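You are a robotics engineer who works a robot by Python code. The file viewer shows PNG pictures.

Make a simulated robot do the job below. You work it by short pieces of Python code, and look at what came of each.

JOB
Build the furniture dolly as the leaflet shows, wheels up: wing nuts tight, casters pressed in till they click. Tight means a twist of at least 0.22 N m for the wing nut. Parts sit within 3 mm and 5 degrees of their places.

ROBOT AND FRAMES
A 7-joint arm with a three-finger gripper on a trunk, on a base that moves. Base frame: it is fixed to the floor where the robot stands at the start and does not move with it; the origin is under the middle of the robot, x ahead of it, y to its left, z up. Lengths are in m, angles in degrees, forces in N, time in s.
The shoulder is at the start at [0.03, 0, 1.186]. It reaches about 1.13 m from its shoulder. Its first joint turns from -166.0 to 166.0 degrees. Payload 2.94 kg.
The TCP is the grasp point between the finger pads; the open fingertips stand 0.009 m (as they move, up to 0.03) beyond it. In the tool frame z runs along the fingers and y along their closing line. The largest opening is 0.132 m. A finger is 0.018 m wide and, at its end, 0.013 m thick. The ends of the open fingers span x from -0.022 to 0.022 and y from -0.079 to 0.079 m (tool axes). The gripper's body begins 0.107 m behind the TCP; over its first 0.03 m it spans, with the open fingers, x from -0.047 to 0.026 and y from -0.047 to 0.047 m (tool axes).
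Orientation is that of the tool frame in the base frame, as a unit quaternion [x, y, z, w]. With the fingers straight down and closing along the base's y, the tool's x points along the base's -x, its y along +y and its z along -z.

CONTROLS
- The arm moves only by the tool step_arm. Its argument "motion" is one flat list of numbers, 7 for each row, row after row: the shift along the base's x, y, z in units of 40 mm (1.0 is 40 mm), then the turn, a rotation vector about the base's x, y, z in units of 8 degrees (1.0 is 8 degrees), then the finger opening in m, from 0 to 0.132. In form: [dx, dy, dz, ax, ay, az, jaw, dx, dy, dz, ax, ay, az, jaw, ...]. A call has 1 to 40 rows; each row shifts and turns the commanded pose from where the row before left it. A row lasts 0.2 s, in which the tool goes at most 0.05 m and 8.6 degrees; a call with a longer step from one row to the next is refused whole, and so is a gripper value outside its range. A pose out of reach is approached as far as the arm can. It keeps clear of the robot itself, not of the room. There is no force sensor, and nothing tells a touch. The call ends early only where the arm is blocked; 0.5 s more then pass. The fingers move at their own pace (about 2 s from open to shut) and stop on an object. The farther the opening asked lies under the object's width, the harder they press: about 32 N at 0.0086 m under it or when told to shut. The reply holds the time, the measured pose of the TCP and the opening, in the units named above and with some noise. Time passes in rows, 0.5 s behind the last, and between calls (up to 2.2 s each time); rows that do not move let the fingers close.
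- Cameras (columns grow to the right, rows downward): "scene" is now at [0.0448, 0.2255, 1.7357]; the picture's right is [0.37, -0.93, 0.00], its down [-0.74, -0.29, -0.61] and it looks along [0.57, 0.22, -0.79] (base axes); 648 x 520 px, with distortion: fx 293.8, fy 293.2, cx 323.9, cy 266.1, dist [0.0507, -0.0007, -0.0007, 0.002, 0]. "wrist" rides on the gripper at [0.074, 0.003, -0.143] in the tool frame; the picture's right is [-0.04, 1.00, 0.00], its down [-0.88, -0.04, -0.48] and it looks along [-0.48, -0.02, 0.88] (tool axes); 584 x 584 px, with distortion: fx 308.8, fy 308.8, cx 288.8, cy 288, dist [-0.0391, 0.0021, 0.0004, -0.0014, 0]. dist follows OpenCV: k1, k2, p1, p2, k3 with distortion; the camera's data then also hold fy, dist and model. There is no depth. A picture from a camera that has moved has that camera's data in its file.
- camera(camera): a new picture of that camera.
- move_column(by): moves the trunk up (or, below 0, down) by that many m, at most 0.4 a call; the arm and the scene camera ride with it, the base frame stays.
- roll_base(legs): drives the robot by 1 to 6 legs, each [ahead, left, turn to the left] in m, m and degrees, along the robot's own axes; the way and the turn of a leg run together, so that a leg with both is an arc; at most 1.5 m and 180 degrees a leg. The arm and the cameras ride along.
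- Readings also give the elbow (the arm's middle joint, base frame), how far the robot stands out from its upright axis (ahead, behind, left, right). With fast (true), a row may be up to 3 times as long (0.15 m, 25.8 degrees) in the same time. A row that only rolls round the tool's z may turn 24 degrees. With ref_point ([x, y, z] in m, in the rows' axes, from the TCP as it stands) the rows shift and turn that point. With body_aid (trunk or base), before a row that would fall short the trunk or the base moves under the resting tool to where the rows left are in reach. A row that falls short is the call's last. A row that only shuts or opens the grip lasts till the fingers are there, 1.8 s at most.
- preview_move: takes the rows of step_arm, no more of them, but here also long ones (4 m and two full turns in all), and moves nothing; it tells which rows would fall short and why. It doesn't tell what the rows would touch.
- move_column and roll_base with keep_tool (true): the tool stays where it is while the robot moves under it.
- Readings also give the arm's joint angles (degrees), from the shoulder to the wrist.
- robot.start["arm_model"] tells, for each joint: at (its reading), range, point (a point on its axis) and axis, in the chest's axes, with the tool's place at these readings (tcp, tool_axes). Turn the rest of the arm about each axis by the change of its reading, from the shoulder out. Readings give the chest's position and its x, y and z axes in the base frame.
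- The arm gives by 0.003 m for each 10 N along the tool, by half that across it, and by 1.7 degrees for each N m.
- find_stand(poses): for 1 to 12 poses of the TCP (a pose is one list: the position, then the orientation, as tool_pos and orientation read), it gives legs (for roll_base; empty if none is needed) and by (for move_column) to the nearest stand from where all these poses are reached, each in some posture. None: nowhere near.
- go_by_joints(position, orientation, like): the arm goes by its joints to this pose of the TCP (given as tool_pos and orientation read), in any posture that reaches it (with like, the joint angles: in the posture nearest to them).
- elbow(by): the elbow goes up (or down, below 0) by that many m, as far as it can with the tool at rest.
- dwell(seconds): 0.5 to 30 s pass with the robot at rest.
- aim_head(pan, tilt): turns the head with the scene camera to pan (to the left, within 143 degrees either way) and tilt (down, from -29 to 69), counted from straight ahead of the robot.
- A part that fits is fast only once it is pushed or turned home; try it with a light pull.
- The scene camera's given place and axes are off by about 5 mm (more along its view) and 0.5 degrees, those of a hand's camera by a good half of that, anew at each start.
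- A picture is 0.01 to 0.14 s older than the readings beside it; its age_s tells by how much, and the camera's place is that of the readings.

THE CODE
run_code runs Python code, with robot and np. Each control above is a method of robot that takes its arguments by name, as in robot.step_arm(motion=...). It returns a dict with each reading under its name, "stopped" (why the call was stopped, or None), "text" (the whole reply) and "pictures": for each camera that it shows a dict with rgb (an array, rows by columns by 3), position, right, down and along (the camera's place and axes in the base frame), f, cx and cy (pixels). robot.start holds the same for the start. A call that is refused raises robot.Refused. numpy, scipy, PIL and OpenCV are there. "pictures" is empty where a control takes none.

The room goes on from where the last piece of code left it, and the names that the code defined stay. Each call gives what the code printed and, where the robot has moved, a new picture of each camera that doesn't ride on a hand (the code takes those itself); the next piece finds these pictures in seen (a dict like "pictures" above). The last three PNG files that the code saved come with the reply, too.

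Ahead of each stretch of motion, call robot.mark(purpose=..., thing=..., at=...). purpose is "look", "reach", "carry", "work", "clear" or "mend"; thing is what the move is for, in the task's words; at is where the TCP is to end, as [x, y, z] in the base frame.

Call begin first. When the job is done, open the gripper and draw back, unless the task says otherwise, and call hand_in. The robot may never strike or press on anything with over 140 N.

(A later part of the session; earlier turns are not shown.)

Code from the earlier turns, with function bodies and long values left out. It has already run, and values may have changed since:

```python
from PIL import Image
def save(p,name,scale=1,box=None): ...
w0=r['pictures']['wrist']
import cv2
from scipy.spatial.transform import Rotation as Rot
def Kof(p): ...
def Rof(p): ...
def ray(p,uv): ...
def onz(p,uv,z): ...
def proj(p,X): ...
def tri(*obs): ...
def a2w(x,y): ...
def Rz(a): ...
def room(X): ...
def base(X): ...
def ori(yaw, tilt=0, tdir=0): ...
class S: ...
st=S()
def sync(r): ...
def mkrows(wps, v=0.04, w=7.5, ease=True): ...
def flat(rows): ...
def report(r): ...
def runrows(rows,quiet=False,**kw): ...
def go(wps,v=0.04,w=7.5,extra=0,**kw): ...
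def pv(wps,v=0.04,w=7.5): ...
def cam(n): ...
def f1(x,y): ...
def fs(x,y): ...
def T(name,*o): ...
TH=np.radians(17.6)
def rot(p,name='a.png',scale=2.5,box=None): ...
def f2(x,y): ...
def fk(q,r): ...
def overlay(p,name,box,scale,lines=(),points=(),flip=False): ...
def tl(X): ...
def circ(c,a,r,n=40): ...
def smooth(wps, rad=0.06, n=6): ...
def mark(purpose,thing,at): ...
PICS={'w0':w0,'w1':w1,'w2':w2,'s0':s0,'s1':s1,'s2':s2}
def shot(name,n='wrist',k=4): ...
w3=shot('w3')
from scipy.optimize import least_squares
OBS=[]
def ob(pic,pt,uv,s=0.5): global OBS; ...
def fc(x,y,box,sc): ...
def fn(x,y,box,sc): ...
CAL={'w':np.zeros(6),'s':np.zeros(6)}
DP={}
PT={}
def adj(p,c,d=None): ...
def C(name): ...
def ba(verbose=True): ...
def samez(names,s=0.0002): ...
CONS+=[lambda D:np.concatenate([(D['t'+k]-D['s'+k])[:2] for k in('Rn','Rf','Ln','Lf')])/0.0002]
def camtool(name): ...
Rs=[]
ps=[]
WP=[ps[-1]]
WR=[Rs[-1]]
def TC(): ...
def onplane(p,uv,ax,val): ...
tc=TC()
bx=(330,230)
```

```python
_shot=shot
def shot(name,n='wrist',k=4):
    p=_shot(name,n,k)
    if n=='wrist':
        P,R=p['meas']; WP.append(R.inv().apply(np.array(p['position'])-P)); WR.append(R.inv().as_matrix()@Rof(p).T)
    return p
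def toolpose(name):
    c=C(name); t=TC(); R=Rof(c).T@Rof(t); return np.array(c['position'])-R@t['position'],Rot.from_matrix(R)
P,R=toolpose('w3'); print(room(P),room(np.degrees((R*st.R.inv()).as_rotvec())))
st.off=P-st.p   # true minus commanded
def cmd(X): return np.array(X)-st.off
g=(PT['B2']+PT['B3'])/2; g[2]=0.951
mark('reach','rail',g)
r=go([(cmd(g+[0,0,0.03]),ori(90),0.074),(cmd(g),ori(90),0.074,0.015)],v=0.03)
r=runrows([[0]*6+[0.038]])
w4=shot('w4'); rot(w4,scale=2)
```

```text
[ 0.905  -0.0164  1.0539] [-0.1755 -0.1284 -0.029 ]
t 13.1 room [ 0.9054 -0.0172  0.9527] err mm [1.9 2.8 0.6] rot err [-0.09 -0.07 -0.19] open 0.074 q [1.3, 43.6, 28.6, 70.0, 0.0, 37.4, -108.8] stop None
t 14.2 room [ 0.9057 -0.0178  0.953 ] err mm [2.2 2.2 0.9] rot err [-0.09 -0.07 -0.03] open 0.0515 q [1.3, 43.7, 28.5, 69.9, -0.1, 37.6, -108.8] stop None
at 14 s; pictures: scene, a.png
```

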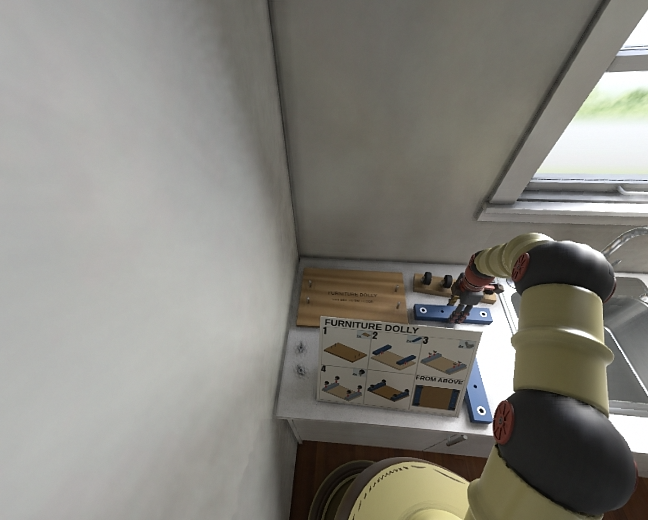

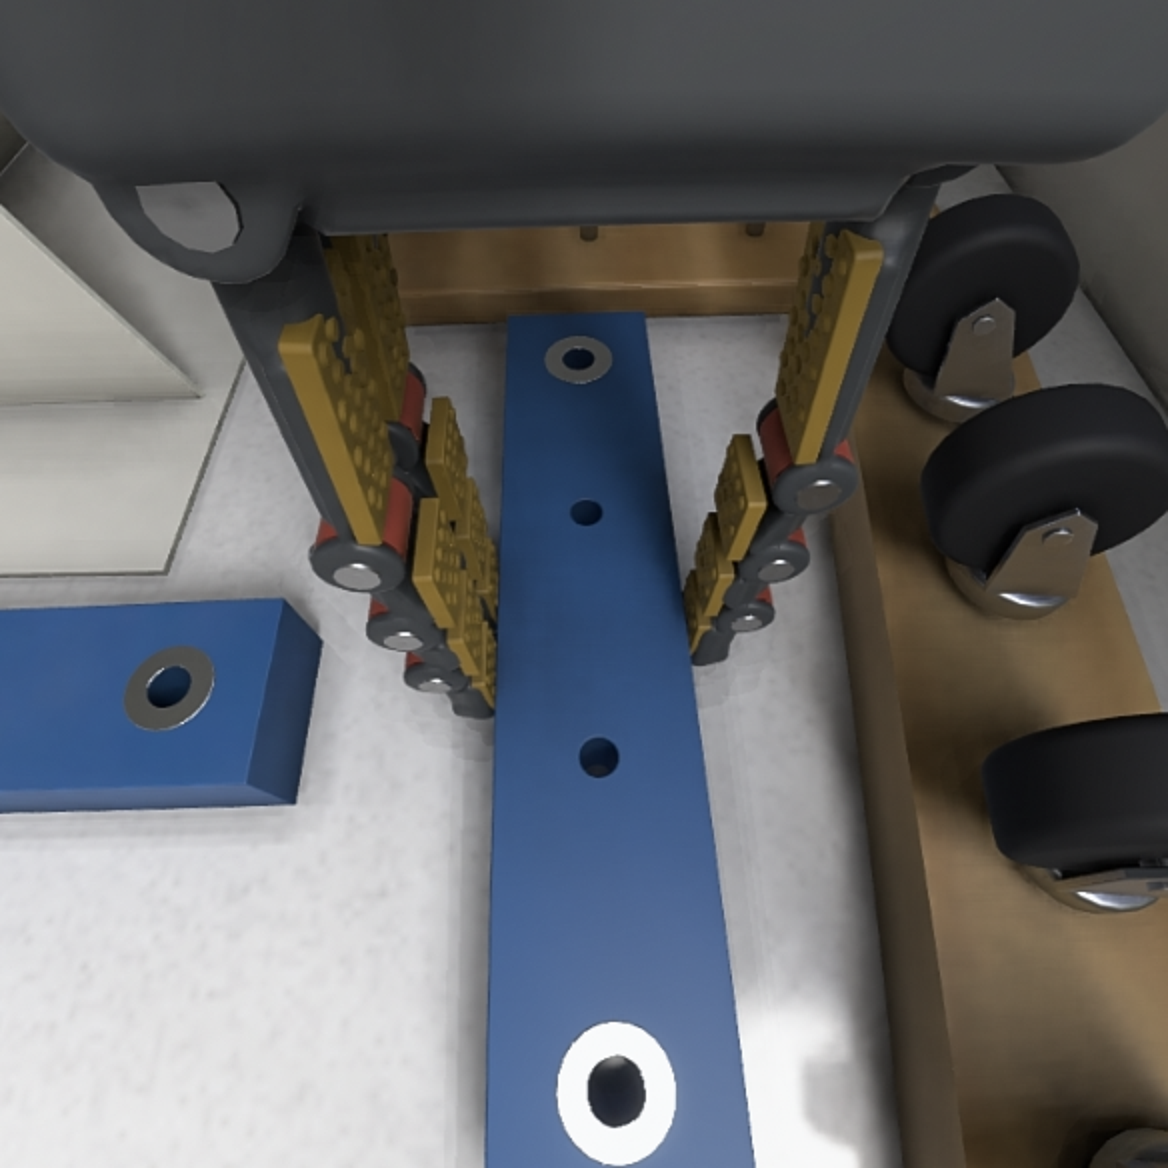

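```python
from scipy.ndimage import map_coordinates, gaussian_filter
def gray(p,ch=None):
    a=p['rgb'].astype(float); return a.mean(2) if ch is None else a@np.array(ch,float)
def rays(p,uvs):
    x=cv2.undistortPoints(np.array(uvs,float).reshape(-1,1,2),Kof(p),np.array(p['dist'],float)).reshape(-1,2)
    return np.c_[x,np.ones(len(x))]@Rof(p)
def fitcirc(p,c,r0,n=(0,0,1),sign=0,win=0.0018,ch=None,it=3,arc=None,fixr=False):
    g=gaussian_filter(gray(p,ch),0.5); c=np.array(c,float); n=np.array(n,float); n/=np.linalg.norm(n)
    e=np.array([np.cos(TH),np.sin(TH),0]); e=e-n*(e@n); e/=np.linalg.norm(e); f=np.cross(n,e); r=r0
    for k in range(it):
        th=np.radians(np.linspace(0,360,48,endpoint=False) if arc is None else np.array(arc)); rr=r+np.linspace(-win,win,41); E=[];W=[]
        for t in th:
            X=c+rr[:,None]*(np.cos(t)*e+np.sin(t)*f); uv=proj(p,X); v=map_coordinates(g,[uv[:,1],uv[:,0]],order=3,mode='nearest')
            d=np.gradient(v); d=np.abs(d) if sign==0 else d*sign; i=np.argmax(d)
            E.append([rr[i]*np.cos(t),rr[i]*np.sin(t)]);W.append(max(d[i],0))
        E=np.array(E);W=np.sqrt(np.minimum(np.array(W)/np.median(W),1))
        s=least_squares(lambda x:W*(np.hypot(E[:,0]-x[0],E[:,1]-x[1])-(r0 if fixr else x[2]))*1000,[0,0,r],loss='soft_l1',f_scale=0.15)
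        c=c+s.x[0]*e+s.x[1]*f; r=r0 if fixr else s.x[2]; win=max(win*0.7,0.0008)
    return c,r,float(np.sqrt(np.mean(s.fun**2)))
for pic in ('w3','w4'):
    for n,r0,sg in [('B1',.011,0),('B2',.0045,1),('B3',.0045,1),('B4',.011,0),('A4',.011,0),('A3',.0045,1)]:
        if pic=='w4' and n=='A3': continue
        c,rr,e=fitcirc(C(pic),PT[n],r0,sign=sg,ch=[.5,.5,0]); print(pic,n,room(c),round(rr,5),round(e,2))
        if pic=='w3' or n=='A4': ob(pic,n,proj(C(pic),c)[0],0.25)
        else: ob(pic,n+'g',proj(C(pic),c)[0],0.25)
tg=base([0.951,0.125,1.03])
wps=smooth([(st.p+[0,0,0.075],ori(85),0.038),(cmd(tg),ori(0),0.038)],0.04)
mark('carry','rail',base([0.951,0.176,0.968]))
r=go(wps,v=0.025,w=6.5)
w5=shot('w5'); rot(w5,scale=2)
```

```text
w3 B1 [0.9056 0.0862 0.9428] 0.01208 0.13
w3 B2 [0.9056 0.0193 0.9428] 0.00479 0.1
w3 B3 [ 0.9056 -0.0543  0.9428] 0.00489 0.05
w3 B4 [ 0.9057 -0.1211  0.9428] 0.01185 0.1
w3 A4 [ 0.7942 -0.0321  0.9428] 0.01196 0.16
w3 A3 [ 0.7274 -0.0322  0.9428] 0.00479 0.07
w4 B1 [0.9056 0.0871 0.9428] 0.01206 0.17
w4 B2 [0.9057 0.0199 0.9428] 0.0048 0.07
w4 B3 [ 0.9057 -0.0538  0.9428] 0.0049 0.06
w4 B4 [ 0.9058 -0.1205  0.9428] 0.0118 0.07
w4 A4 [ 0.7926 -0.031   0.9428] 0.01228 0.16
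t 18.2 room [0.9516 0.1265 1.0313] err mm [2.6 4.1 0.2] rot err [-0.44  0.18  0.46] open 0.0515 q [-11.5, 38.5, 26.0, 70.7, -0.5, 44.5, -6.2] stop None
at 18 s; pictures: scene, a.png
```

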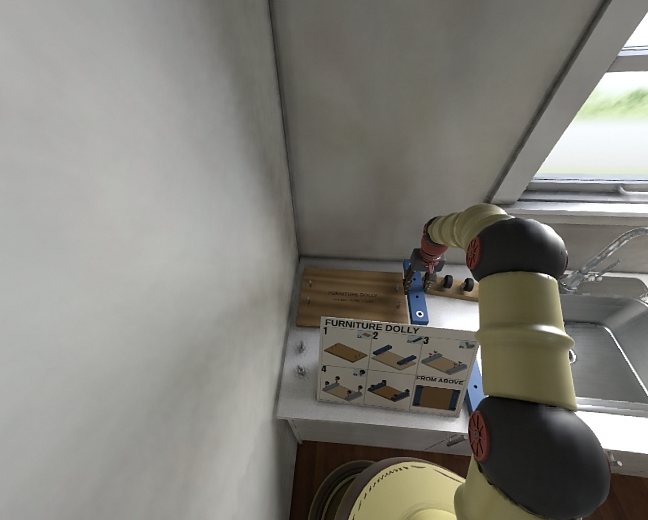

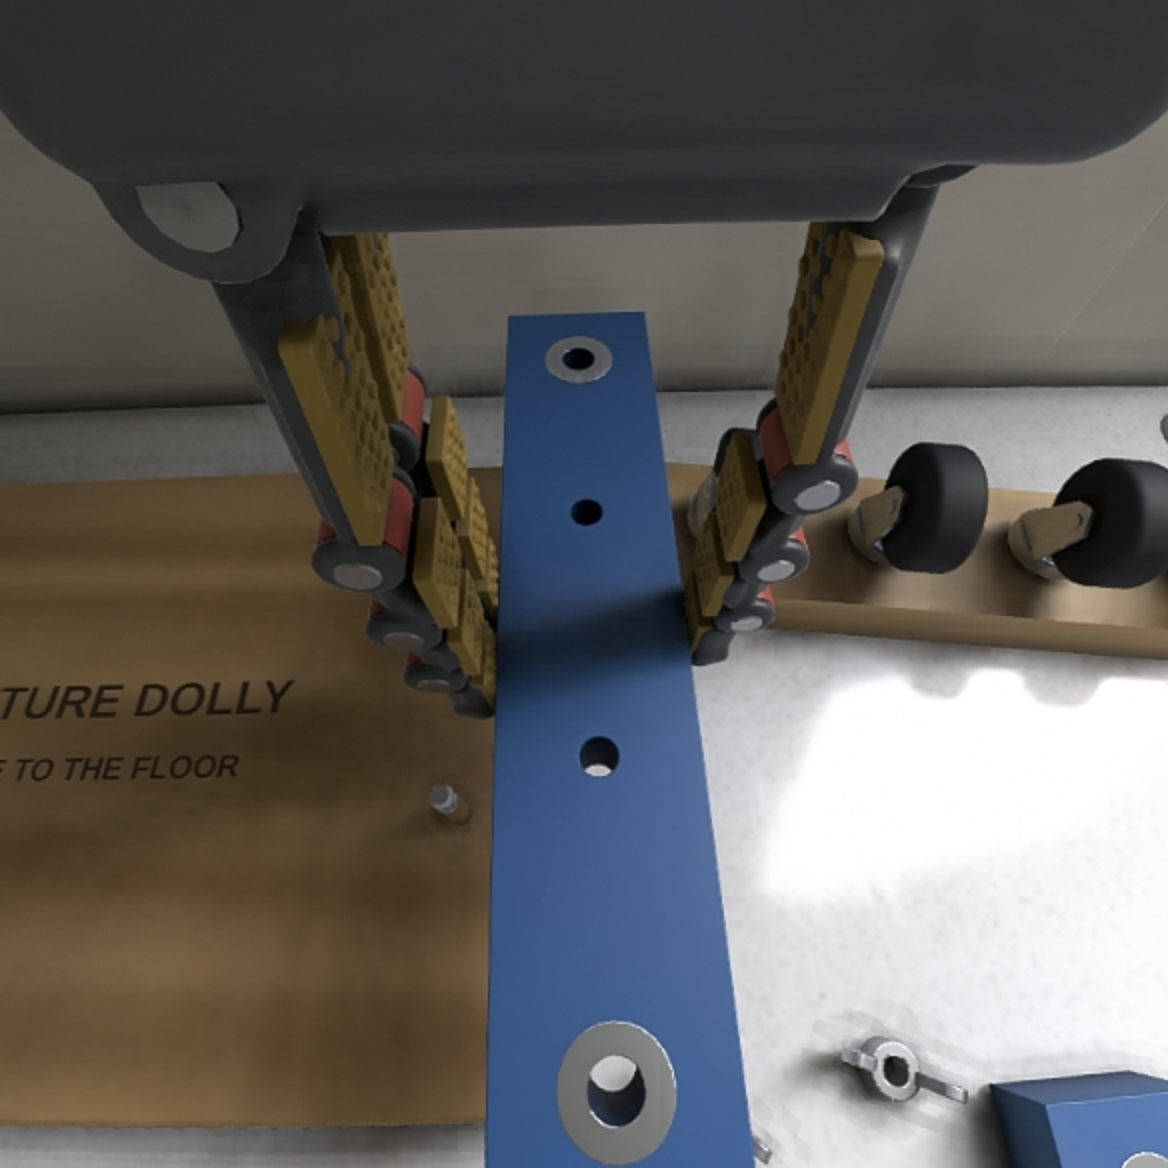

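```python
def tiles(items,name,cols=3):
    ims=[]
    for p,c,h,sc in items:   # flipped crop around flipped-pixel centre c
        box=(int(c[0]-h),int(c[1]-h),int(c[0]+h),int(c[1]+h)); im=Image.fromarray(p['rgb']).rotate(180).crop(box).resize((2*h*sc,2*h*sc),Image.BICUBIC); ims.append(im); print('tile box',box[:2],'scale',sc)
    w=max(i.width for i in ims); out=Image.new('RGB',(w*min(cols,len(ims)),w*((len(ims)+cols-1)//cols)))
    for k,i in enumerate(ims): out.paste(i,((k%cols)*w,(k//cols)*w))
    out.save(name)
tiles([(w5,(225,402),20,12),(w3,(295,190),20,12),(w3,(361,188),20,12),(w5,(452,535),40,6),(w5,(125,365),40,6),(w3,(318,145),40,6)],'a.png')
```

```text
tile box (205, 382) scale 12
tile box (275, 170) scale 12
tile box (341, 168) scale 12
tile box (412, 495) scale 6
tile box (85, 325) scale 6
tile box (278, 105) scale 6
at 18 s; pictures: a.png
```

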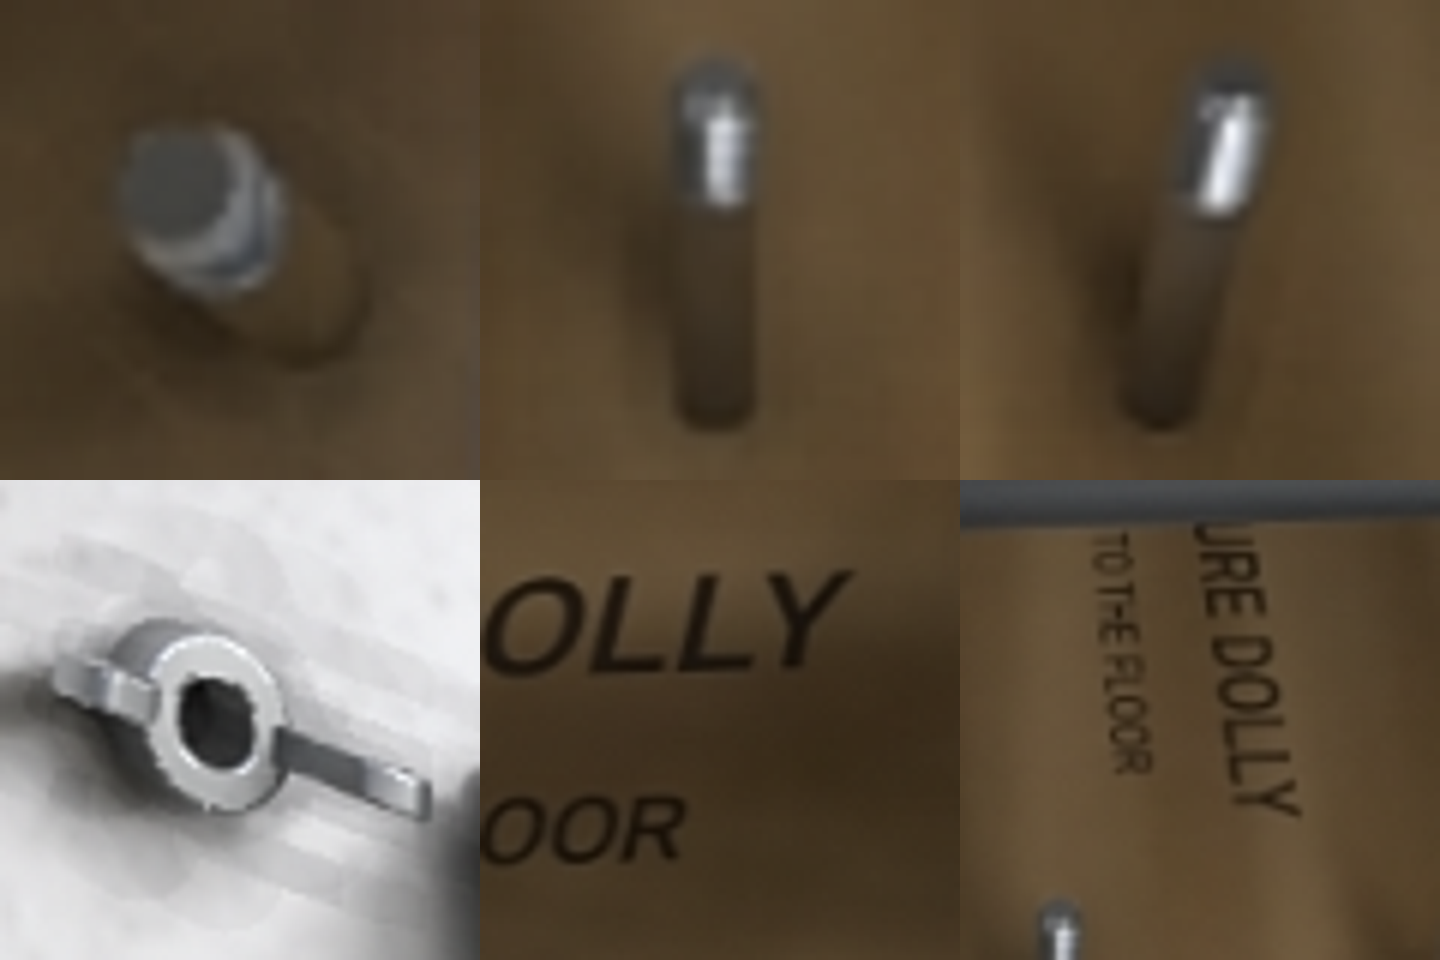

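```python
ob('w5','tRn',fc(178,184,(205,382),12),0.25); ob('w5','sRn',fc(303,300,(205,382),12),0.6)
ob('w3','tRn',fc(236,80,(275,170),12),0.3); ob('w3','sRn',fc(235,403,(275,170),12),0.4)
ob('w3','tRf',fc(272,80,(341,168),12),0.3); ob('w3','sRf',fc(199,403,(341,168),12),0.4)
for n,a,b,c in [('Yt',(365,92),(338,335),(1290,534)),('Yf',(317,184),(275,316),(1271,569)),('Rl',(195,378),(158,292),(1249,642))]:
    ob('w5',n,fc(*a,(85,325),6),0.4); ob('w3',n,fc(*b,(278,105),6),0.4); ob('w2',n,fc(*c,(170,280),7),0.5)
def f2x(x,y): return fc(x,y,(0,0),2)
ob('w5','Ac1',f2x(1045,1104),0.6); ob('w4','Ac1',f2x(282,599),0.5); ob('w4','Ac2',f2x(247,785),0.5)
ob('w5','n4',fc(217,242,(412,495),6),0.3); ob('w2','n4',fc(561,896,(390,300),7),0.5); ob('w2','n3',fc(341,905,(390,300),7),0.5)
for n in ('B1','B2','B3','B4'): PT[n+'g']=PT[n].copy()
CONS+=[samez(['sRn','Yt','Yf','Rl']),samez(['B1','B1g','B2g','B3g','B4g']),samez(['n1','n3','n4']),
  lambda D:(np.linalg.norm(D['B1g']-D['B4g'])-np.linalg.norm(D['B1']-D['B4']))/0.0001,
  lambda D:np.array([np.linalg.norm(D['tRn']-D['tRf']),np.linalg.norm(D['tLn']-D['tLf'])])/0.0002-np.linalg.norm(D['B2']-D['B3'])/0.0002]
ba()
for n in ['tRn','tRf','tLn','tLf','sRn','n1','n2','n3','n4','A2','A3','B2','B3','B2g','B3g','bFR','bBR','bFL','bBL']: print(n,room(PT[n]))
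# rail points in camera frame (from w4), carried to w5
c4,c5=C('w4'),C('w5')
def carry(X,a,b): return np.array(b['position'])+Rof(b).T@(Rof(a)@(np.array(X)-a['position']))
H={n:carry(PT[n+'g'],c4,c5) for n in ('B1','B2','B3','B4')}
for n,r0,sg in [('B1',.012,0),('B2',.0048,1),('B3',.0048,1),('B4',.012,0)]:
    c,rr,e=fitcirc(c5,H[n],r0,sign=sg,ch=[0,0,1] if n in('B2','B3') else [.5,.5,0]); print(n,room(H[n]),room(c),round(rr,5),round(e,2))
P,R=toolpose('w5'); print(room(P),room(P-st.p),room(np.degrees((R*st.R.inv()).as_rotvec())))
```

```text
cost 24.539692017940922 n 179
w [-0.6158 -1.0174  0.4314] [-0.3843  0.0626  0.0099]
s [-0.0103 -0.2782 -3.5125] [ 0.1605 -0.092   0.0514]
s1 [-0.   0.4  0.9] [-0.   -0.03 -0.  ] rms 0.21
s2 [-0. -0. -0.] [ 0.01 -0.    0.  ] rms 0.15
w0 [0.  0.4 0.3] [ 0.14 -0.03  0.03] rms 0.37
w1 [1.  1.  0.5] [ 0.12 -0.1  -0.06] rms 0.3
w2 [ 0.1 -0.2  0.1] [-0.02 -0.    0.02] rms 0.29
w3 [-0.3  0.2  0.2] [ 0.01  0.05 -0.01] rms 0.23
w4 [ 0.4 -0.2 -0. ] [ 0.01 -0.04  0.  ] rms 0.1
w5 [-0.2  0.1 -0.5] [-0.    0.01 -0.  ] rms 0.16
tRn [0.9141 0.1757 0.9729]
tRf [0.9876 0.1758 0.9729]
tLn [0.9122 0.5047 0.9728]
tLf [0.9857 0.505  0.9729]
sRn [0.9141 0.1757 0.9345]
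n1 [0.665  0.5024 0.9237]
n2 [0.7415 0.5116 0.9237]
n3 [0.8223 0.0911 0.9237]
n4 [0.8272 0.0287 0.9237]
A2 [ 0.6531 -0.0321  0.9437]
A3 [ 0.7275 -0.0323  0.9437]
B2 [0.9055 0.0189 0.9437]
B3 [ 0.9055 -0.0546  0.9437]
B2g [0.9065 0.0185 0.9436]
B3g [ 0.9065 -0.0549  0.9436]
bFR [0.8236 0.1419 0.9345]
bBR [1.0784 0.1416 0.9345]
bFL [0.8215 0.5371 0.9345]
bBL [1.0766 0.5387 0.9345]
B1 [1.0531 0.1272 1.0225] [1.053  0.1271 1.0225] 0.01192 0.13
B2 [0.9859 0.1266 1.0228] [0.986  0.1265 1.0228] 0.00476 0.07
B3 [0.9125 0.126  1.0231] [0.9127 0.1259 1.0231] 0.00486 0.23
B4 [0.846  0.1255 1.0233] [0.8462 0.1254 1.0233] 0.01184 0.07
[0.95   0.127  1.0316] [0.0011 0.0046 0.0005] [-0.4012  0.2446  0.4432]
at 18 s; pictures: none, as the robot has not moved
```

```python
def rel(d): return st.p+base(d)
def rrot(a): return Rot.from_rotvec(base(np.radians(a)))*st.R
Rn=rrot([0.3,-0.2,-0.15])
r=go([(rel([0.0015,0.0496,-0.0205]),Rn,0.038)],v=0.02)
w6=shot('w6'); rot(w6,scale=2)
def track(new,old,names,h=9,thr=0.8):
    # find board/counter points in the new picture by warping a patch (horizontal plane) from an old one
    a,b=C(old),C(new); ga,gb=gray(a),gray(b); out={}
    for n in names:
        X=PT[n]; uv=proj(b,X)[0]; u0,v0=np.round(uv).astype(int); m=8
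        if min(u0,v0)<h+m or max(u0,v0)>583-h-m: continue
        U,V=np.meshgrid(np.arange(-h,h+1)+uv[0],np.arange(-h,h+1)+uv[1]); d=rays(b,np.c_[U.ravel(),V.ravel()]); o=np.array(b['position'])
        q=proj(a,o+d*((X[2]-o[2])/d[:,2])[:,None]); t=map_coordinates(ga,[q[:,1],q[:,0]],order=3).reshape(U.shape)
        def sc(s):
            w=map_coordinates(gb,[V.ravel()+s[1],U.ravel()+s[0]],order=1); return -np.corrcoef(w,t.ravel())[0,1]
        cc=cv2.matchTemplate(gb[v0-h-m:v0+h+m+1,u0-h-m:u0+h+m+1].astype('f'),t.astype('f'),cv2.TM_CCOEFF_NORMED); iy,ix=np.unravel_index(cc.argmax(),cc.shape)
        from scipy.optimize import minimize
        s0_=np.array([u0+ix-m-uv[0],v0+iy-m-uv[1]]); s=minimize(sc,s0_,method='Nelder-Mead',options=dict(xatol=0.02,initial_simplex=s0_+np.array([[0,0],[.5,0],[0,.5]])))
        print(n,np.round(s.x,2),round(-s.fun,2))
        if -s.fun>thr: ob(new,n,uv+s.x,0.25)
track('w6','w5',['Yt','Yf','Rl'])
tiles([(w6,(300,380),24,12)],'b.png')
```

```text
t 19.8 room [0.9506 0.1751 1.0125] err mm [0.2 3.  1.9] rot err [-0.2   0.07  0.04] open 0.0515 q [-15.4, 39.5, 26.8, 70.7, 0.2, 42.5, -2.2] stop None
Yt [-2.8   1.46] 0.75
Yf [-3.37  1.88] 0.94
Rl [-4.04  2.41] 0.97
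tile box (276, 356) scale 12
at 20 s; pictures: scene, a.png, b.png
```

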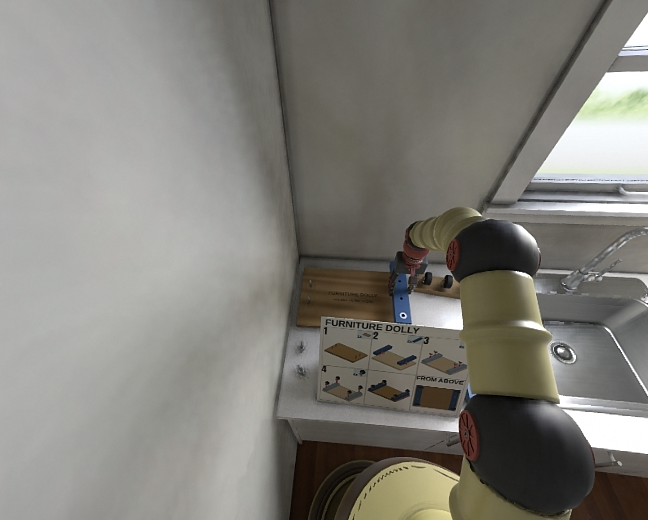

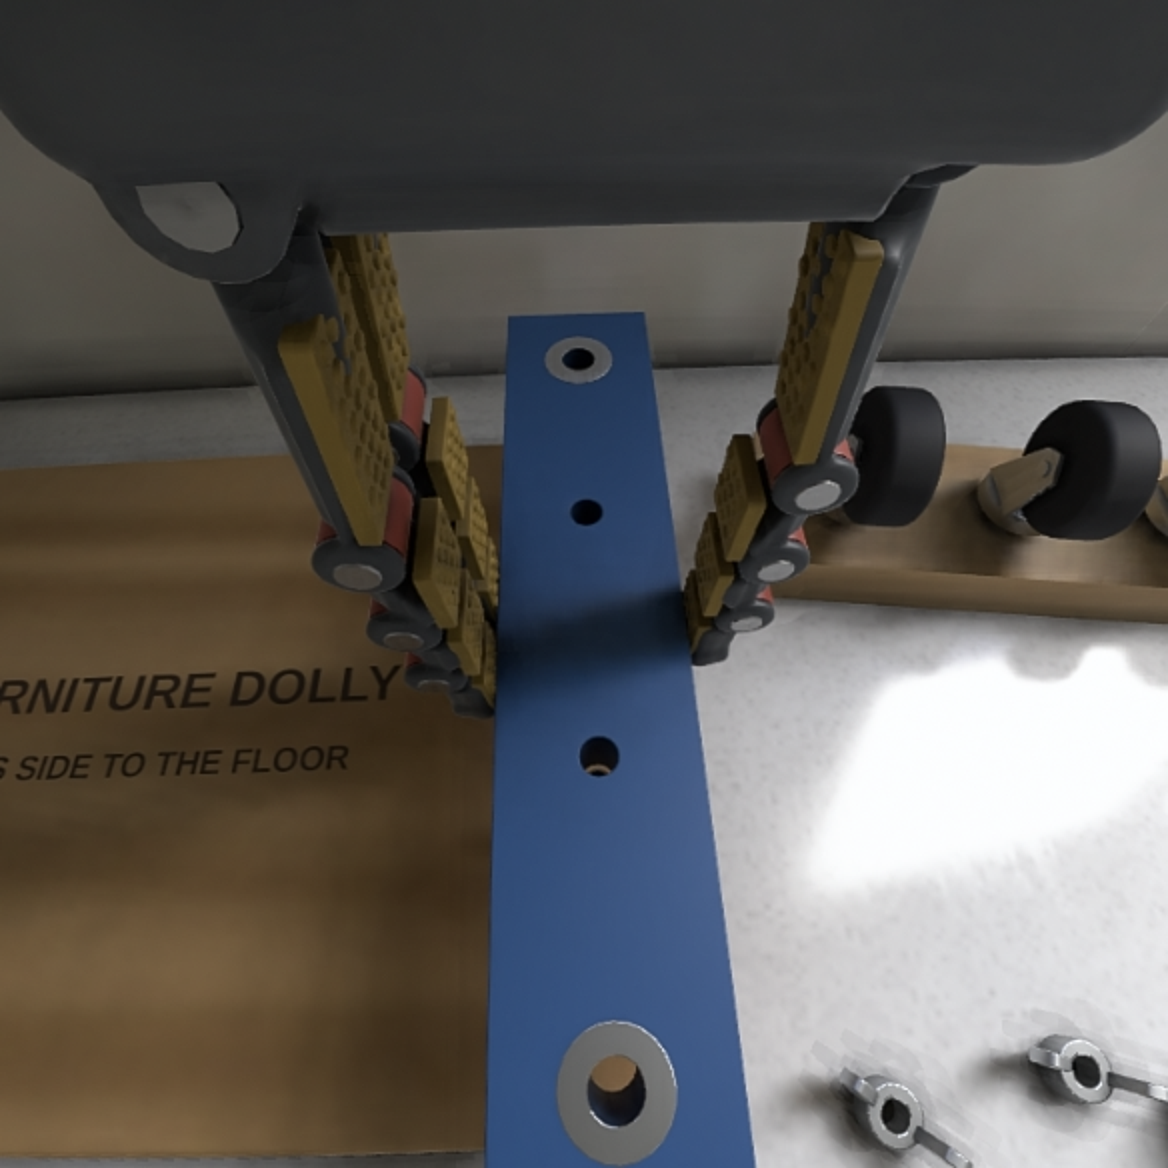

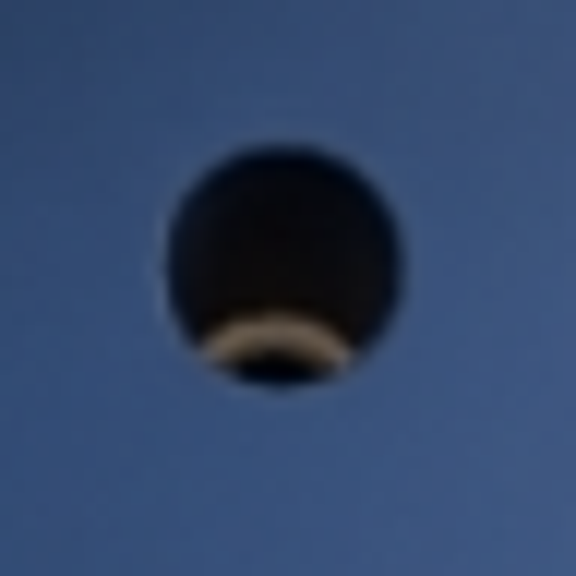

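```python
for pic,n,uv in [('w6','n3',f2x(895,1114)),('w6','n4',f2x(1087,1072)),('w5','n4',f2x(896,1070))]:
    c0=onz(C(pic),uv,0.928); c,rr,e=fitcirc(C(pic),c0,0.004,sign=1,win=0.001); print(pic,n,room(c),rr,e); ob(pic,n,proj(C(pic),c)[0],0.3)
print('w5 cam',room(w5['position']),room(w5['along']),'w6 cam',room(w6['position']),room(w6['along']))
for p,w in zip(WP,WR): print(p,np.degrees((Rot.from_matrix(w)*Rot.from_matrix(WR[0]).inv()).as_rotvec()))
ba()
for n in ['tRn','tRf','sRn','n3','n4','Yf']: print(n,room(PT[n]))
c4,c6=C('w4'),C('w6')
for n in ('B1','B2','B3','B4'): print(n,room(carry(PT[n+'g'],c4,c6)))
P,R=toolpose('w6'); print(room(P),room(P-st.p),room(np.degrees((R*st.R.inv()).as_rotvec())))
```

```text
w6 n3 [0.8247 0.0918 0.928 ] 0.004216236187029307 0.11382953433532413
w6 n4 [0.8311 0.0311 0.928 ] 0.004275800157222052 0.20376031127844954
w5 n4 [0.8279 0.0305 0.928 ] 0.004267853913354755 0.1542111230154651
w5 cam [0.8773 0.1308 1.1763] [ 0.4713 -0.0224 -0.8817] w6 cam [0.8795 0.178  1.1537] [ 0.4768 -0.0195 -0.8788]
[ 0.0728  0.0031 -0.1439] [0. 0. 0.]
[ 0.073   0.0036 -0.1432] [-0.2552 -0.0631 -0.0345]
[ 0.0747  0.0039 -0.1448] [-0.1745  0.0426  0.0003]
[ 0.0708  0.0031 -0.1414] [-0.0877 -0.014  -0.0842]
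cost 30.5707254937143 n 187
w [-0.3183 -1.5818  0.5064] [-0.3212  0.0195  0.0045]
s [-0.2263 -0.025  -3.7822] [ 0.1344 -0.0757  0.0518]
s1 [-0.2  0.3  1. ] [-0.01 -0.02 -0.01] rms 0.21
s2 [-0. -0. -0.] [ 0.01 -0.    0.  ] rms 0.14
w0 [0.1 0.2 0.3] [ 0.15 -0.04  0.  ] rms 0.4
w1 [1.  0.9 0.7] [ 0.13 -0.11 -0.07] rms 0.3
w2 [ 0.2 -0.3  0.1] [-0.01 -0.03  0.03] rms 0.3
w3 [-0.4  0.2  0. ] [-0.    0.05  0.  ] rms 0.23
w4 [ 0.5 -0.3 -0.3] [ 0.   -0.04  0.  ] rms 0.1
w5 [ 0.2 -0.3 -1.4] [-0.03 -0.03  0.02] rms 0.18
w6 [-1.7  0.9  1.4] [ 0.01  0.04 -0.06] rms 0.06
tRn [0.9139 0.1752 0.9718]
tRf [0.9875 0.1754 0.9717]
sRn [0.9139 0.1753 0.9333]
n3 [0.8206 0.0908 0.9233]
n4 [0.8271 0.0285 0.9233]
Yf [0.9554 0.2531 0.9334]
B1 [1.0543 0.1749 1.0021]
B2 [0.9871 0.175  1.0019]
B3 [0.9135 0.1751 1.0017]
B4 [0.8469 0.1752 1.0015]
[0.9509 0.1756 1.0119] [0.0004 0.0036 0.0014] [-0.2213  0.0985  0.0379]
at 20 s; pictures: none, as the robot has not moved
```

```python
def fuse(p):
    if 'meas' not in p or 'raw' in p or p['f']!=w0['f']: return
    P,R=p['meas']; p['raw']=(np.array(p['position']),Rof(p).T)
    pos=P+R.apply(MP); Rm=Rot.from_matrix(np.array([R.as_matrix()@MR,Rof(p).T])).mean().as_matrix()
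    p['position']=0.75*pos+0.25*p['raw'][0]; p['right'],p['down'],p['along']=Rm.T
MP=np.array([0.0735,0.0032,-0.1432]); MR=Rot.from_matrix(np.array(WR)).mean().as_matrix()
def TC():
    p=dict(w0); p['position']=MP; p['right'],p['down'],p['along']=MR.T; return adj(p,CAL['w'])
def shot(name,n='wrist',k=4):
    p=_shot(name,n,k); fuse(p); return p
for n in ('w3','w4','w5','w6'): fuse(PICS[n])
for uv,z in [((190,143),.943),((200,318),.943),((172,355),.918),((1138,450),.943)]: print('holder',room(onz(C('w2'),fc(*uv,(390,300),7),z)))
for uv in [(846,1076),(965,1163)]: print('n3 wing',room(onz(C('w6'),f2x(*uv),0.94)))
mark('carry','rail',base([0.951,0.175,0.969]))
r=go([(rel([0.0004,0.0002,-0.013]),st.R,0.038)],v=0.005)
```

```text
holder [1.0699 0.0935 0.943 ]
holder [0.9992 0.1032 0.943 ]
holder [1.0004 0.105  0.918 ]
holder [ 0.9664 -0.1819  0.943 ]
n3 wing [0.8325 0.1088 0.94  ]
n3 wing [0.8106 0.0806 0.94  ]
t 20.8 room [0.9524 0.1751 1.0033] err mm [1.6 2.9 5.7] rot err [-0.2   0.07  0.04] open 0.0515 q [-15.4, 40.5, 27.0, 70.1, 0.2, 41.9, -2.2] stop None
at 21 s; pictures: scene
```

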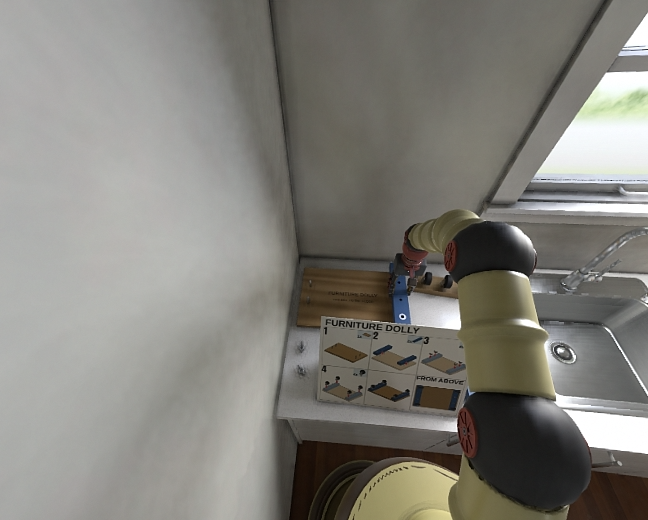

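```python
w7=shot('w7'); rot(w7,scale=2)
track('w7','w6',['Yt','Yf','Rl','n3','n4'])
tiles([(w6,(300,380),24,12),(w7,(300,380),24,12)],'b.png')
for q in ([-15.4, 39.5, 26.8, 70.7, 0.2, 42.5, -2.2],st.r['joint angles']): print(room(fk(q,st.r)[2]))
print(st.r['text'])
ba(False)
P,R=toolpose('w7'); print(room(P),room(P-st.p),room(np.degrees((R*st.R.inv()).as_rotvec())))
P,R=toolpose('w6'); print(room(P))
```

```text
Yt [-1.65  2.19] 0.65
Yf [-1.65  2.51] 0.99
Rl [-1.87  2.7 ] 0.99
n3 [-0.51  5.27] 0.99
n4 [0.1  5.02] 0.99
tile box (276, 356) scale 12
tile box (276, 356) scale 12
[0.9499 0.1714 1.0148]
[0.951  0.1713 1.0044]
clock: 20.8
tool_pos: [0.8549, 0.4549, 1.0033]
orientation: [-0.152, 0.988, 0.001, 0.001]
opening: 0.0515
joint angles: [-15.4, 40.5, 27.0, 70.1, 0.2, 41.9, -2.2]
elbow: [0.5501, 0.3697, 1.5529]
joints allow a turn about the tool's z of: [170.0, -170.0]
trunk travel left (down, up): [-0.399, 0.141]
robot x, y, heading: [0.1624, 0.2708, -0.0]
stands out: [0.751, 0.27, 0.306, 0.27]
chest position: [0.1737, 0.2743, 1.3336]
chest axes: [[1.0, -0.0001, -0.006], [0.0001, 1.0, -0.0024], [0.006, 0.0024, 1.0]]
head pan, tilt: [21.6, 52.2]
[0.9508 0.1759 1.0033] [-0.0001  0.0036  0.0058] [-0.2246  0.0865  0.0556]
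[0.9519 0.1754 1.0121]
at 21 s; pictures: a.png, b.png
```

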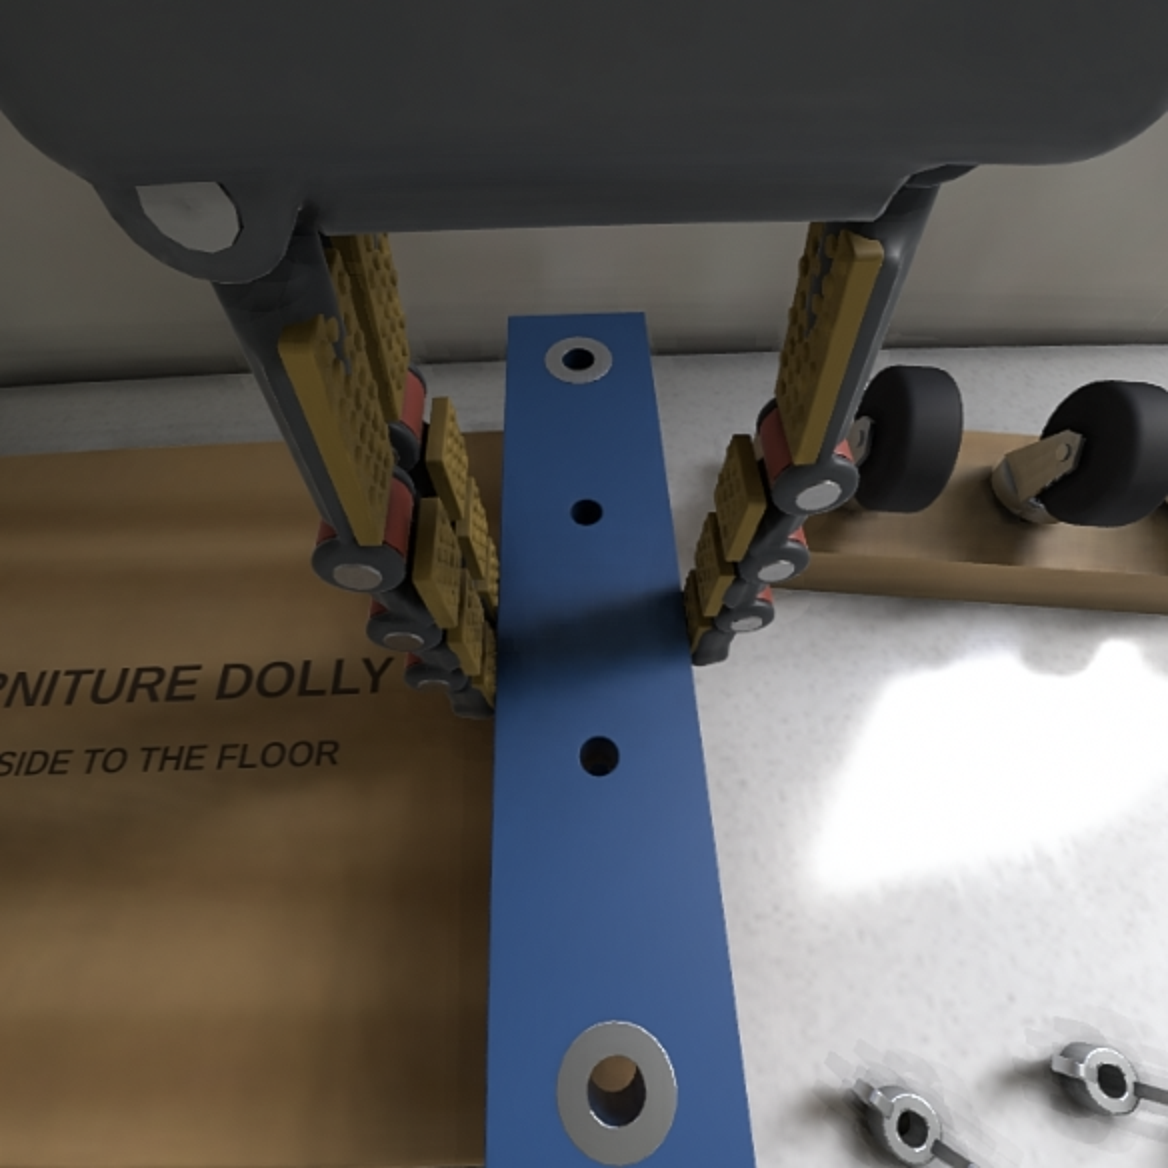

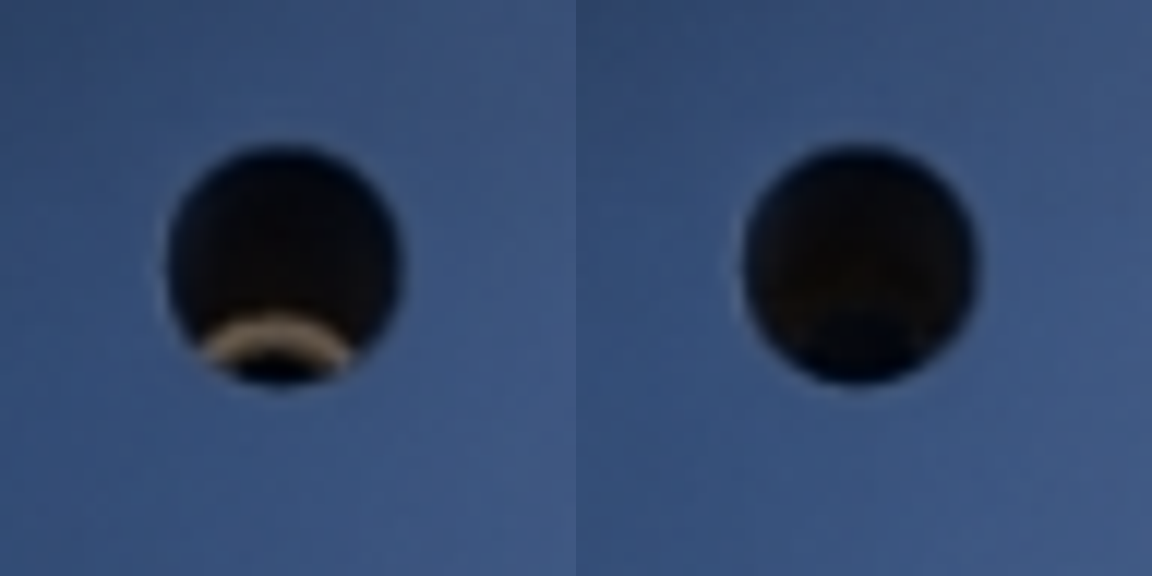

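```python
r=go([(rel([0,0,-0.014]),st.R,0.038)],v=0.005)
w8=shot('w8'); tiles([(w8,(300,380),24,12),(w8,(293,256),24,12)],'b.png')
print(room(fk(st.r['joint angles'],st.r)[2]),room(w8['raw'][0]),room(w7['raw'][0]))
```

```text
t 21.9 room [0.9525 0.1744 0.9841] err mm [1.7 2.2 0.5] rot err [-0.2   0.07  0.04] open 0.0515 q [-15.4, 41.8, 27.5, 69.6, 0.2, 40.6, -2.2] stop None
tile box (276, 356) scale 12
tile box (269, 232) scale 12
[0.9501 0.1715 0.9868] [0.878  0.1787 1.1274] [0.8783 0.1793 1.1454]
at 22 s; pictures: scene, b.png
```

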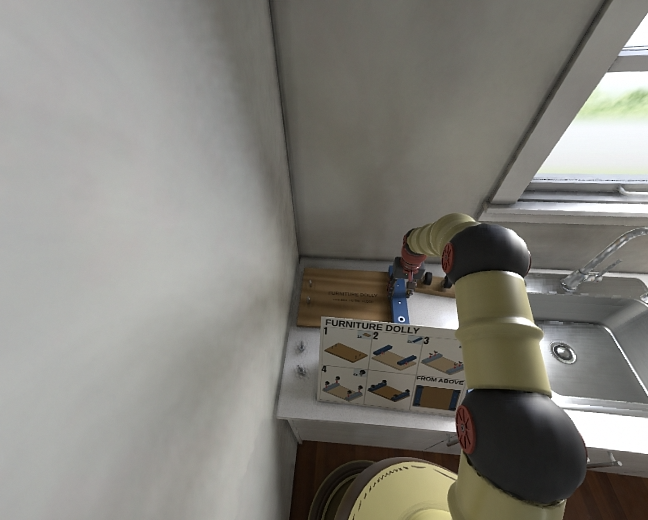

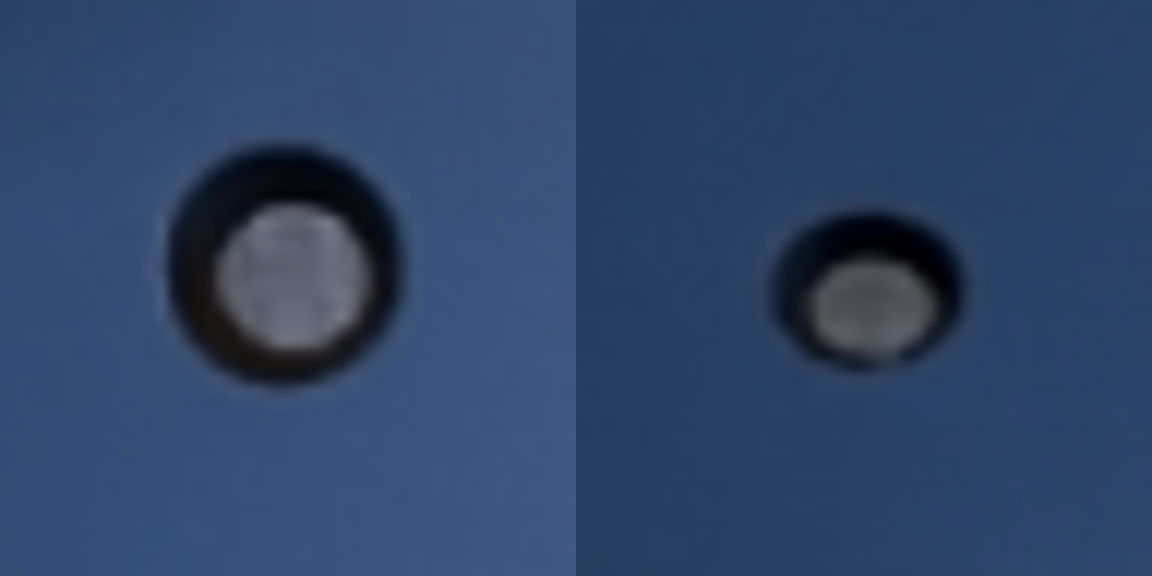

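```python
p1=rel([0,0,-0.0145]); p2=p1+base([0.006,-0.023,0])
mark('carry','rail',p1+st.off)
r=go([(p1,st.R,0.038)],v=0.007)
mark('work','board',p2+st.off)
r=go([(p2,st.R,0.038)],v=0.006)
w9=shot('w9'); rot(w9,scale=2)
```

```text
t 22.9 room [0.9531 0.1748 0.9737] err mm [2.2 2.6 4.6] rot err [-0.19  0.18  0.04] open 0.0515 q [-15.4, 43.2, 27.5, 68.7, 0.2, 40.3, -2.2] stop None
t 24.4 room [0.9569 0.1572 0.9738] err mm [0.1 8.  4.7] rot err [0.41 0.32 0.38] open 0.0515 q [-13.5, 44.4, 26.9, 67.3, 1.4, 41.4, -5.4] stop None
at 24 s; pictures: scene, a.png
```

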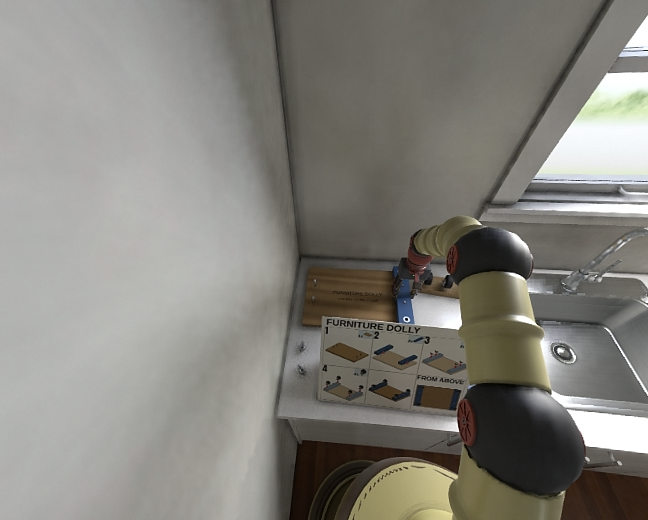

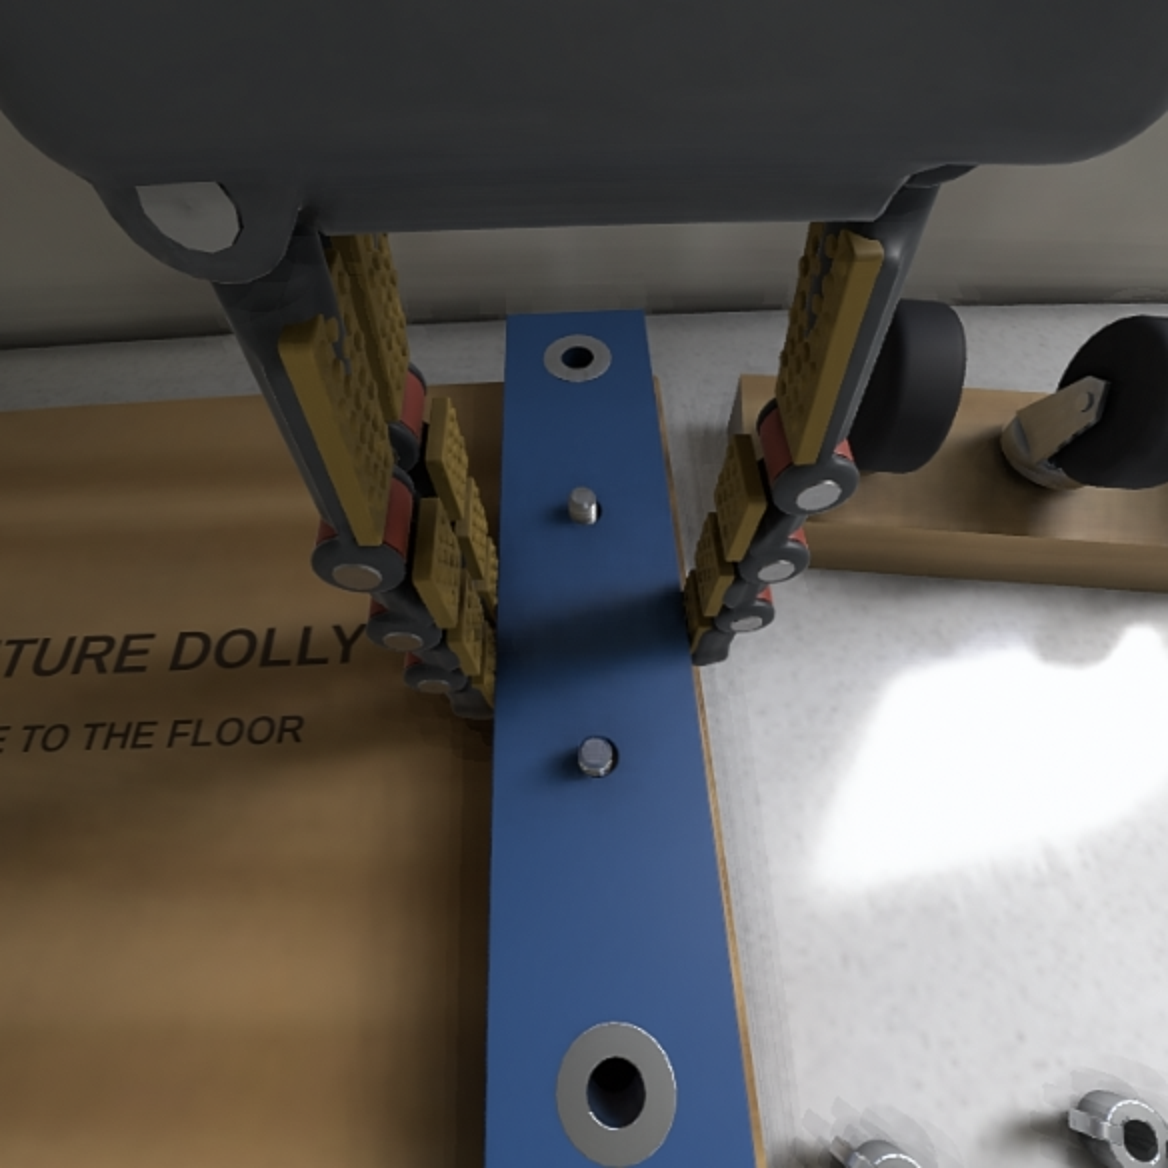

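```python
def drop(p,top,uv):
    o,d=ray(p,uv); t=np.linalg.lstsq(d[:2,None],(np.array(top)-o)[:2],rcond=None)[0][0]; X=o+d*t; return X[2],np.linalg.norm((X-top)[:2])
print(PT['Ac1'][2],drop(C('w4'),PT['Ac1'],f2x(321,640)),drop(C('w4'),PT['Ac2'],f2x(296,803)),drop(C('w5'),PT['Ac1'],f2x(992,1084)))
print(PT['bFR'][2],drop(C('w3'),PT['bFR'],f1(539,597)))
c9=C('w9')
for uv in [(583,497),(595,753)]: print(room(onz(c9,f2x(*uv),0.9718)))
for uv in [(658,378),(764,1160)]: print(room(onz(c9,f2x(*uv),0.9333)))
print(room(onz(c9,f2x(740,375),0.943)))
for n in ('B1','B2','B3','B4'): print(n,room(carry(PT[n+'g'],C('w4'),c9)))
```

```text
0.9420480428976064 (np.float64(0.9133374836248606), np.float64(0.00018356000285093207)) (np.float64(0.9137635731900094), np.float64(0.0005503503746604592)) (np.float64(0.9138290580656554), np.float64(0.00015464077663023237))
0.9327127787288749 (np.float64(0.91605499481952), np.float64(0.0020826363225873576))
[0.992  0.1574 0.9718]
[0.9179 0.1572 0.9718]
[1.0814 0.124  0.9333]
[0.8316 0.1225 0.9333]
[1.071  0.0933 0.943 ]
B1 [1.0597 0.1569 0.9634]
B2 [0.9925 0.1566 0.9634]
B3 [0.9189 0.1562 0.9634]
B4 [0.8522 0.1559 0.9634]
at 24 s; pictures: none, as the robot has not moved
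```

```python
mark('clear','rail',st.p+[0,0,0.07])
rows=mkrows([(rel([-0.001,0.001,0.004]),st.R,0.038)],v=0.004)+[[0]*6+[0.068]]
r=runrows(rows)
st.off=base([0.0015,0.003,0.001])
wps=smooth([(rel([0,0,0.08]),st.R,0.068),(cmd(base([0.84,-0.055,1.07])),ori(0),0.068),(cmd(base([0.69,-0.05,1.035])),ori(0),0.068)],[0.04,0.07])
mark('reach','rail',base([0.69,-0.032,0.95]))
r=go(wps,v=0.035)
w10=shot('w10'); s10=shot('s10','scene'); rot(w10,scale=2)
```

```text
t 25.9 room [0.9578 0.1533 0.9738] err mm [1.9 3.1 0.7] rot err [-0.04  0.39  0.04] open 0.0684 q [-13.6, 43.9, 27.0, 67.8, 0.3, 41.1, -4.0] stop None
t 29.5 room [ 0.6888 -0.0495  1.0356] err mm [0.3 3.5 1.6] rot err [-0.08  0.24 -0.22] open 0.0684 q [13.1, 14.4, 38.5, 100.0, -0.4, 27.0, -30.2] stop None
at 30 s; pictures: scene, a.png
```

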